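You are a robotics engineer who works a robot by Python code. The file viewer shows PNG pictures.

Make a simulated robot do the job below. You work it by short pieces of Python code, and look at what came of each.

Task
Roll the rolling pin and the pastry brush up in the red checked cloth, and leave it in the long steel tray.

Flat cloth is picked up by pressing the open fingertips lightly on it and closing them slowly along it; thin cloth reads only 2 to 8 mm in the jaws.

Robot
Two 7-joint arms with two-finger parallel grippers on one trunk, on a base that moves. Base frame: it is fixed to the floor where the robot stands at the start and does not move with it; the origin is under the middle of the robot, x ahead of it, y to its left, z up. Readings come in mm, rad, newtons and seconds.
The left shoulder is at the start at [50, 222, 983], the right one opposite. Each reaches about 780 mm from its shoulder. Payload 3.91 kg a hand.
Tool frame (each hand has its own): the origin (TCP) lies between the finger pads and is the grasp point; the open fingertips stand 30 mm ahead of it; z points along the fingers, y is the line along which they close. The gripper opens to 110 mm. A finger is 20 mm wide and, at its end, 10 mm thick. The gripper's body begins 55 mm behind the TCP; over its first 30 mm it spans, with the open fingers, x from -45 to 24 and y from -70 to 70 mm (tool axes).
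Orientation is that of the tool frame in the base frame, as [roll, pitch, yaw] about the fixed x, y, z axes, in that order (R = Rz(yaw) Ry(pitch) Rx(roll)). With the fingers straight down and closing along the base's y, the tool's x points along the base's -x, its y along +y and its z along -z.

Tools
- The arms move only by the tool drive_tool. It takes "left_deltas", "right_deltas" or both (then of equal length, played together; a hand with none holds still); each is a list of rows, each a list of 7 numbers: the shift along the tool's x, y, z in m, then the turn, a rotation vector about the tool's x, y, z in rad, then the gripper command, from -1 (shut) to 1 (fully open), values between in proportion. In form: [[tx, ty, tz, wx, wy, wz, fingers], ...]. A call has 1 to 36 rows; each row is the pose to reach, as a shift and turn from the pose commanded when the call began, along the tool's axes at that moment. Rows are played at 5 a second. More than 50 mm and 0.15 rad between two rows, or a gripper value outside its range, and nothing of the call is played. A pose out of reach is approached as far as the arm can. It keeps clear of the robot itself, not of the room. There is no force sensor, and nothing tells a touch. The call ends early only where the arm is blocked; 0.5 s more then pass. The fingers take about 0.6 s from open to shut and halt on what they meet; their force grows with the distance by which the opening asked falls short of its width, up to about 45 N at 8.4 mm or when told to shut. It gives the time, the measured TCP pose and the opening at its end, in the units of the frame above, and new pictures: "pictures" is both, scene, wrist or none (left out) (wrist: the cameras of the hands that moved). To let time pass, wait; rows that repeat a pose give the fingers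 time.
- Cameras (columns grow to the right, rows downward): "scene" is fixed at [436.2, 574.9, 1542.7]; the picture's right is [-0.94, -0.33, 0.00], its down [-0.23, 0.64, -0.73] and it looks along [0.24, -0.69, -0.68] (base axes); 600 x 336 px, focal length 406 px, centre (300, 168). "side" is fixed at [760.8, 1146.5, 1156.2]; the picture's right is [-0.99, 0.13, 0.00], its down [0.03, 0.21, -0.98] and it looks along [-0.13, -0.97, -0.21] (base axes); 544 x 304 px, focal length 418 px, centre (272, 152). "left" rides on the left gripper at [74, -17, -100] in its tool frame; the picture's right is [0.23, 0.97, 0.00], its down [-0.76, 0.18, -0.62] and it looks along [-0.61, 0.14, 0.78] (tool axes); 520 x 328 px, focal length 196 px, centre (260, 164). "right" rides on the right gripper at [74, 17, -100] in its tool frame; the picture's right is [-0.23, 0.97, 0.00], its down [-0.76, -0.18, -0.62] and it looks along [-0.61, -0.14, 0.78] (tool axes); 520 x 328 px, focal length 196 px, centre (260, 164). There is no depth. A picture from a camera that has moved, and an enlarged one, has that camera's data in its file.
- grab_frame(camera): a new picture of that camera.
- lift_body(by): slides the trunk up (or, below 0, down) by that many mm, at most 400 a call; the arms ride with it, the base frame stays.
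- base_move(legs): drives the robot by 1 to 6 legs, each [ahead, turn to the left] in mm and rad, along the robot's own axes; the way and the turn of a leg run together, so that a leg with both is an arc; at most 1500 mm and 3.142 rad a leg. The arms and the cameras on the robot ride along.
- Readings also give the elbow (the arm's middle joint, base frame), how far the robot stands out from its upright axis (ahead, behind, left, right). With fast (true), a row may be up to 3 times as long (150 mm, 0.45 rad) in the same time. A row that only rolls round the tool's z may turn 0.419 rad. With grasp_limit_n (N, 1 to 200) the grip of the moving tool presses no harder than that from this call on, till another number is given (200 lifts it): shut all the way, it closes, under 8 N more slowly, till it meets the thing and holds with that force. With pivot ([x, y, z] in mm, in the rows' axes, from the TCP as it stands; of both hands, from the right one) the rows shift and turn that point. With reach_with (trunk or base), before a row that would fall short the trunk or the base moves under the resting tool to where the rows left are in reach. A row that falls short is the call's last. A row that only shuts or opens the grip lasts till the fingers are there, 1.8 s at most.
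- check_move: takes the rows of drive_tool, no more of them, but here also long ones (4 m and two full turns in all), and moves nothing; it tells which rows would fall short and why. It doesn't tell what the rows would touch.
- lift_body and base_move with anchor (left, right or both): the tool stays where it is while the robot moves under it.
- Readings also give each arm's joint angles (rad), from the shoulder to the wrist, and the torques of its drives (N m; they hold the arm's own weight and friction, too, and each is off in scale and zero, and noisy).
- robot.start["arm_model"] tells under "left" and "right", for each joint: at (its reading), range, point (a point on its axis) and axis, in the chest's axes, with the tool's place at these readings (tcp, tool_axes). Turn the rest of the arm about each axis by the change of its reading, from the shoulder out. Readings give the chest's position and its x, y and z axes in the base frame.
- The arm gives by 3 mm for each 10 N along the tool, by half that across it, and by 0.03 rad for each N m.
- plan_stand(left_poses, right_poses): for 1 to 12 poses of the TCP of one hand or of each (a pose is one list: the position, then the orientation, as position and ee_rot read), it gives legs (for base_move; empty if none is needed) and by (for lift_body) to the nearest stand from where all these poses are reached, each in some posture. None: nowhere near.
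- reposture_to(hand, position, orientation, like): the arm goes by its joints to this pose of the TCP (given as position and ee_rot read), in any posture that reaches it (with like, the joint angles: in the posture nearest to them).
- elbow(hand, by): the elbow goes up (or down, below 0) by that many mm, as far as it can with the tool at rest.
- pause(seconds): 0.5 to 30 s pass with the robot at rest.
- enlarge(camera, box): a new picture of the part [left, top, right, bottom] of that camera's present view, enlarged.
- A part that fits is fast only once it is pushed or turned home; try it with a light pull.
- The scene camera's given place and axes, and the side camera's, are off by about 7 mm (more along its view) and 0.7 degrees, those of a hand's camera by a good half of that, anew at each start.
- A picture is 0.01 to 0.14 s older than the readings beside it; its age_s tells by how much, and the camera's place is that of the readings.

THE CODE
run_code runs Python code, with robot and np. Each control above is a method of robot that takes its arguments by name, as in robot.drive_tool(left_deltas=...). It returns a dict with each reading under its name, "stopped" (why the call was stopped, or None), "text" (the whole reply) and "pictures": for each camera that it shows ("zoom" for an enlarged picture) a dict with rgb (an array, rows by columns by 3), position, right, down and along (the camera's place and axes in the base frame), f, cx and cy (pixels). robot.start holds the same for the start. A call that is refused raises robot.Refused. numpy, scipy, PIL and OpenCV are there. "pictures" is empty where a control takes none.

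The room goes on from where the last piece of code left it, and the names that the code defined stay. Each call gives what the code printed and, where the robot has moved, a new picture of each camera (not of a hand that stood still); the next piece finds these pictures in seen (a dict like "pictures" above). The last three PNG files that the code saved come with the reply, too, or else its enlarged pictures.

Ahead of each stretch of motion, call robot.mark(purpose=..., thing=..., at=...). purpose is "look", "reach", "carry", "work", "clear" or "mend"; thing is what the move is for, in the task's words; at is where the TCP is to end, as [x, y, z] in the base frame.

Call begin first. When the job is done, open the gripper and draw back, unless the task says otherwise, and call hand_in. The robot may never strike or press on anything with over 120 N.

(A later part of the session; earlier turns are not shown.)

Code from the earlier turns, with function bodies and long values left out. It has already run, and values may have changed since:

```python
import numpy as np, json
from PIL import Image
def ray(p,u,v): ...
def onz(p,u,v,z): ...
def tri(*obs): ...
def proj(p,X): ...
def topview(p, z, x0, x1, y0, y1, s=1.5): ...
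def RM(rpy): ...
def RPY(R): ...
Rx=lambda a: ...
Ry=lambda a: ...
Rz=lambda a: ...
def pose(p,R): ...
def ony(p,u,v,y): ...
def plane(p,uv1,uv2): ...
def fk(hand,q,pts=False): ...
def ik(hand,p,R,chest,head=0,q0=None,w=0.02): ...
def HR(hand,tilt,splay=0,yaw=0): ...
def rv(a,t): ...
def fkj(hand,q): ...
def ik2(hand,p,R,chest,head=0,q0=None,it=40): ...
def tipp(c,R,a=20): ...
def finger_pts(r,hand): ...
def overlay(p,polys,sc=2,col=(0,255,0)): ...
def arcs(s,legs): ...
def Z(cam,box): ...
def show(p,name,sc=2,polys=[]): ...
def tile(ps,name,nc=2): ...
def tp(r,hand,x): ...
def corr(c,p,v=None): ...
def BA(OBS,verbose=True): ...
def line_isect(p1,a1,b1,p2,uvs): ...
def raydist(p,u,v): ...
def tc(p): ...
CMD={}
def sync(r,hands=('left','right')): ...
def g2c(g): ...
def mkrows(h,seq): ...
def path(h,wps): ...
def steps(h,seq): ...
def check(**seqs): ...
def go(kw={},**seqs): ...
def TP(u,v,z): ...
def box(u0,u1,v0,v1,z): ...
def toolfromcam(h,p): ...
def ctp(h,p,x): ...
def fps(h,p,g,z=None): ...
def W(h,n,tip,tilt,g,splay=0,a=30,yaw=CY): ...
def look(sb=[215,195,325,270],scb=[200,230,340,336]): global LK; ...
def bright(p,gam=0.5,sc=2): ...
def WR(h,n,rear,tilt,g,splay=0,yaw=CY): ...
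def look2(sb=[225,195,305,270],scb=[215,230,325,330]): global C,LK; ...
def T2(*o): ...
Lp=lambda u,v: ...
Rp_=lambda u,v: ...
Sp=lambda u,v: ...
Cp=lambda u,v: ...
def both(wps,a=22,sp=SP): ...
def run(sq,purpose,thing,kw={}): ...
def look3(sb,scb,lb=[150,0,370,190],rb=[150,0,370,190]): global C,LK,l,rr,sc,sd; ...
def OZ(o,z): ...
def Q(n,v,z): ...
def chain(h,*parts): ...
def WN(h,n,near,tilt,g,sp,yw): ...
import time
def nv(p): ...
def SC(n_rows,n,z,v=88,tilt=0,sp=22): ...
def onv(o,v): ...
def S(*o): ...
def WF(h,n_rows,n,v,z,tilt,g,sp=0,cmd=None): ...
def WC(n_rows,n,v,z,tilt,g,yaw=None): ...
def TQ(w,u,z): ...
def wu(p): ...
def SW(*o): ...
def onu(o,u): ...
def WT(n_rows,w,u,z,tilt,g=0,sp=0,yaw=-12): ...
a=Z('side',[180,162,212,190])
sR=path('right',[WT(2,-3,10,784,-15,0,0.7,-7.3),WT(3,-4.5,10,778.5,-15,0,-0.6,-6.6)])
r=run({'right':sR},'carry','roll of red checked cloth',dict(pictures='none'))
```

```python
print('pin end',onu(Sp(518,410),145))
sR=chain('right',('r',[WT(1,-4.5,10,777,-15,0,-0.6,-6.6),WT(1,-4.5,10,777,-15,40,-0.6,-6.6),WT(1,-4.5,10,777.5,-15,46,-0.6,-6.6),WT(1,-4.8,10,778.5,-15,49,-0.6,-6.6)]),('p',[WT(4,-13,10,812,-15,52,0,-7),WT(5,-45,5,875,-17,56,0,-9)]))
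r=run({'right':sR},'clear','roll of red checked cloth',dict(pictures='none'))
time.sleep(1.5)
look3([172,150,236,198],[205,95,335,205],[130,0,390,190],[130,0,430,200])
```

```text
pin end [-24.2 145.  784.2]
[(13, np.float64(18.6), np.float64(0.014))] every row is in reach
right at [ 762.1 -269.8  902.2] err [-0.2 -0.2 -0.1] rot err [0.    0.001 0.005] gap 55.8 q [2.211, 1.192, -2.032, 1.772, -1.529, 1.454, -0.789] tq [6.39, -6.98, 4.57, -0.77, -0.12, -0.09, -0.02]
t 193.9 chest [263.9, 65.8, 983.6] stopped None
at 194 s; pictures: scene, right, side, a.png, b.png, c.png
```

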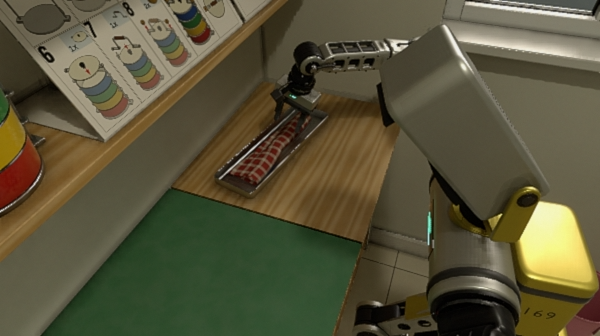

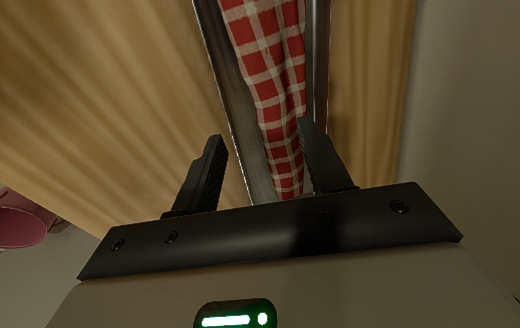

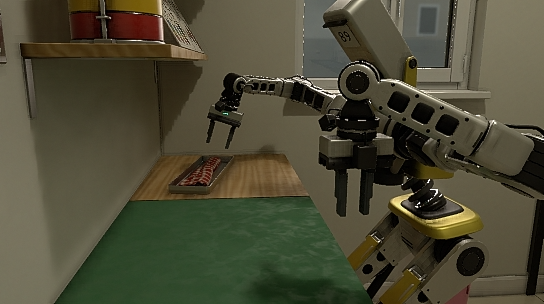

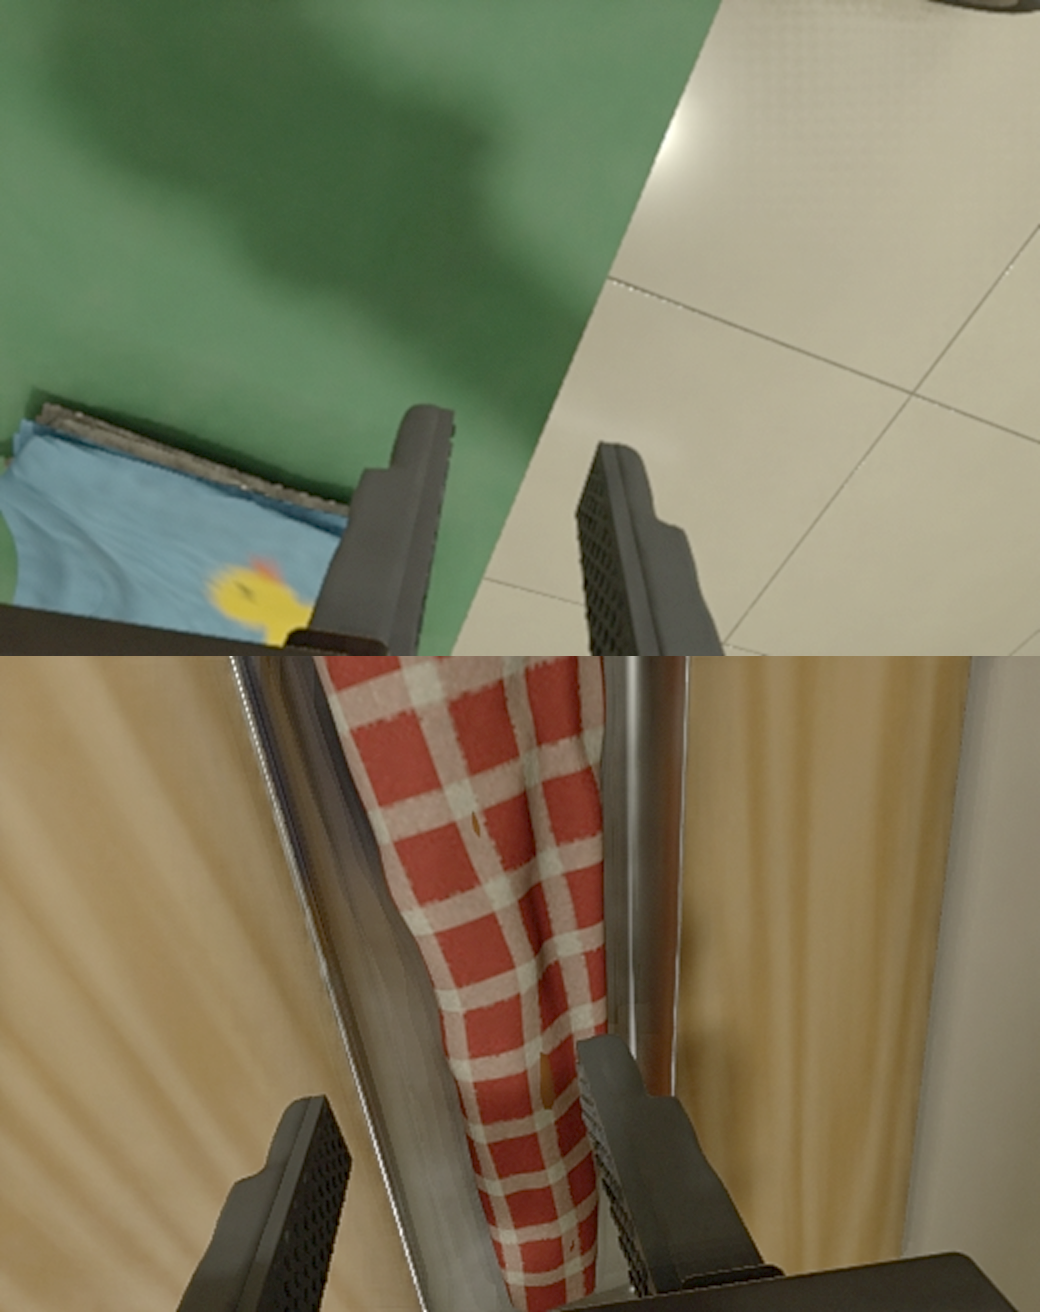

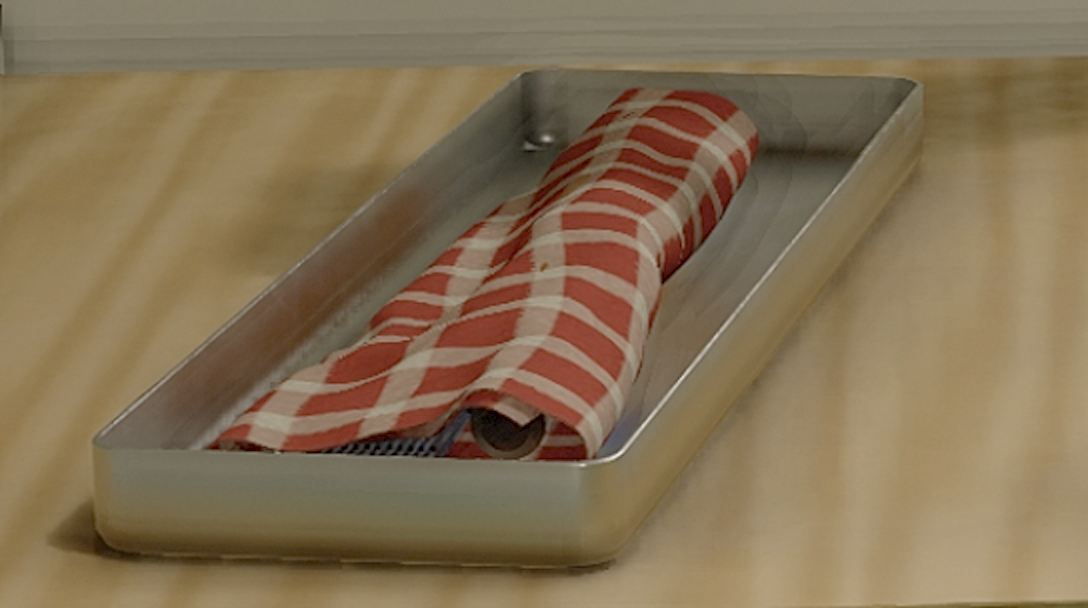

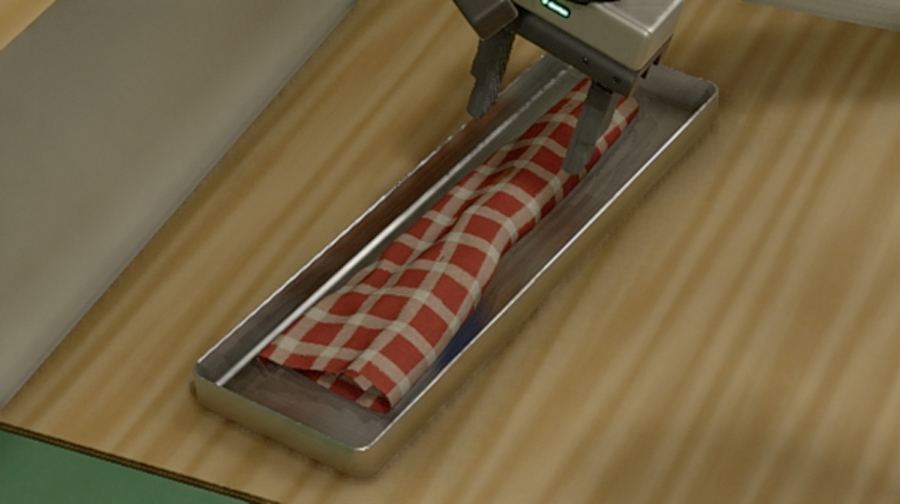

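```python
sR=path('right',[W('right',8,(630,-260,900),-8,110,0,yaw=-6)])
p,R=CMD['left'];sL=path('left',[(8,p,R,110)])
r=run({'left':sL,'right':sR},'clear','roll of red checked cloth',dict(pictures='none'))
time.sleep(2.0)
a=Z('scene',[215,100,325,195]);b=Z('side',[180,158,222,190]);c=Z('scene',[228,150,278,190])
Image.fromarray(bright(a,0.65,1.7)).save('a.png');Image.fromarray(bright(b,0.45)).save('b.png')
s1=corr('scene',a)
Image.fromarray(topview(s1,778,690,940,-520,-50,2.2)).save('c.png')
```

```text
[(8, np.float64(0.0), np.float64(0.0)), (8, np.float64(25.4), np.float64(0.03))] every row is in reach
left at [544.6 502.8 934.1] err [-1.1 -2.2 -0.8] rot err [-0.005  0.001 -0.001] gap 109.9 q [2.323, 1.525, -1.843, 1.965, -1.339, 1.997, -1.08] tq [5.24, -8.47, 4.16, -0.53, 0.04, -0.03, 0.05]
right at [ 627.2 -258.7  930. ] err [0.7 1.2 1.7] rot err [-0.001 -0.002  0.002] gap 108.1 q [2.407, 1.449, -1.946, 2.143, -1.349, 1.81, -0.679] tq [3.8, -8.61, 3.48, -1.02, -0.02, 0.1, 0.0]
t 195.9 chest [264.8, 64.5, 983.0] stopped None
at 196 s; pictures: scene, right, left, side, a.png, b.png, c.png
```

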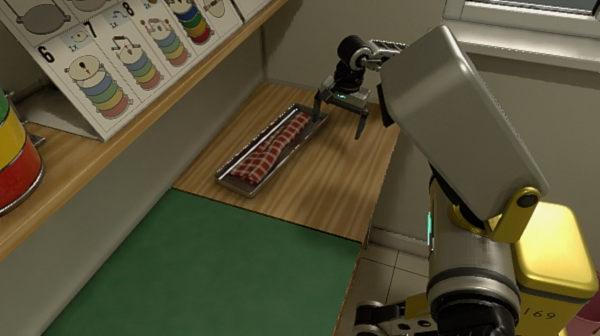

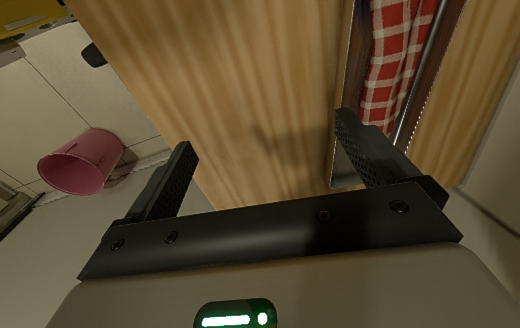

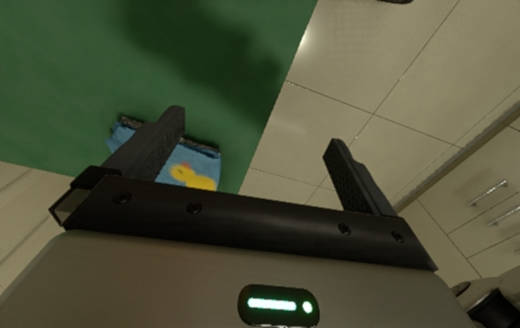

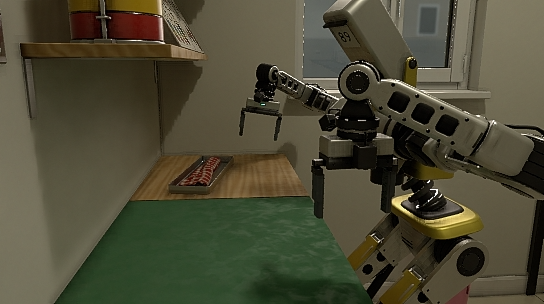

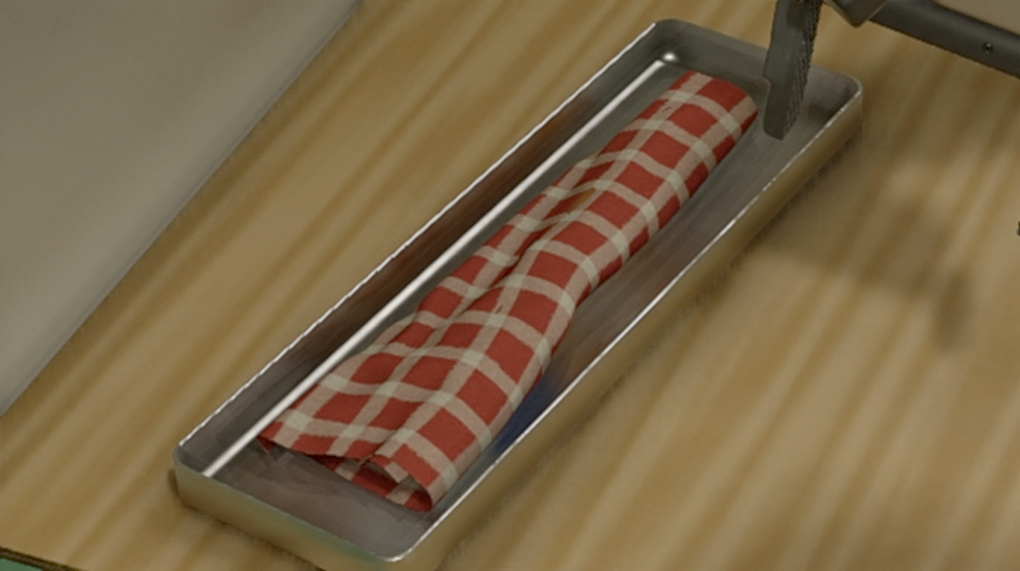

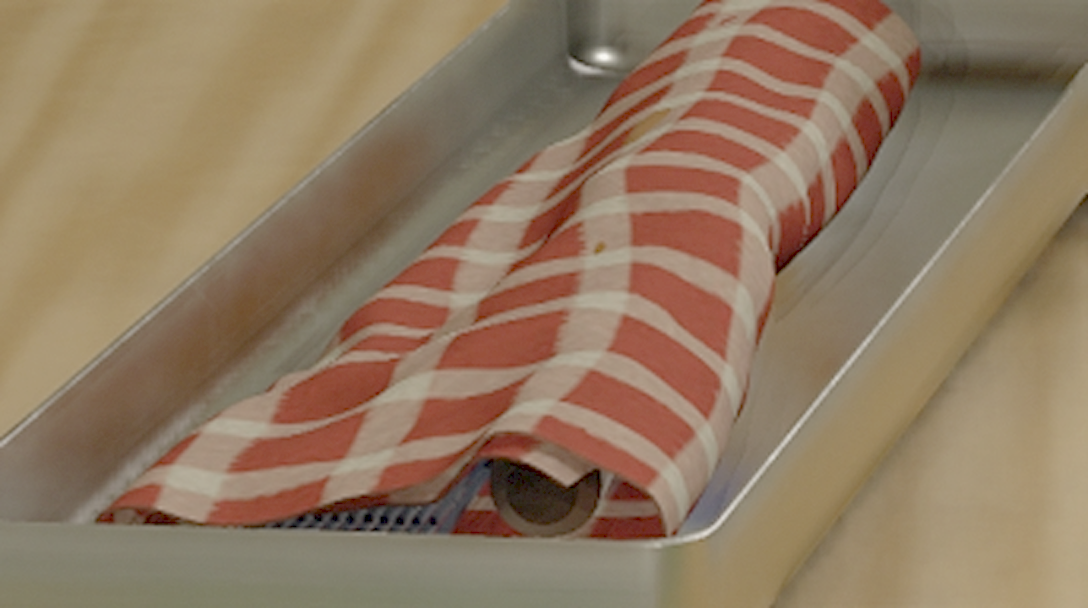

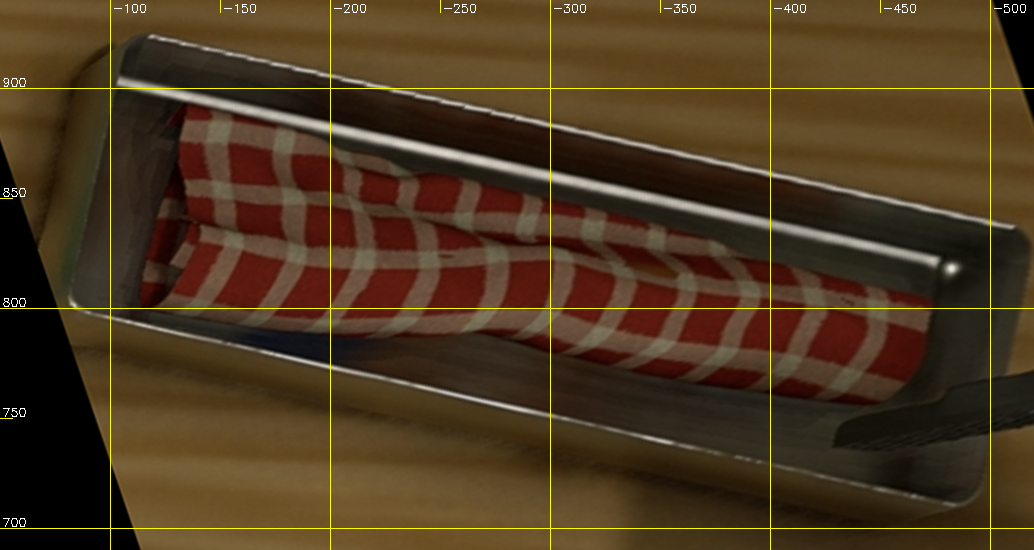

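Request:
hand_in()

```text
Handed in.
```

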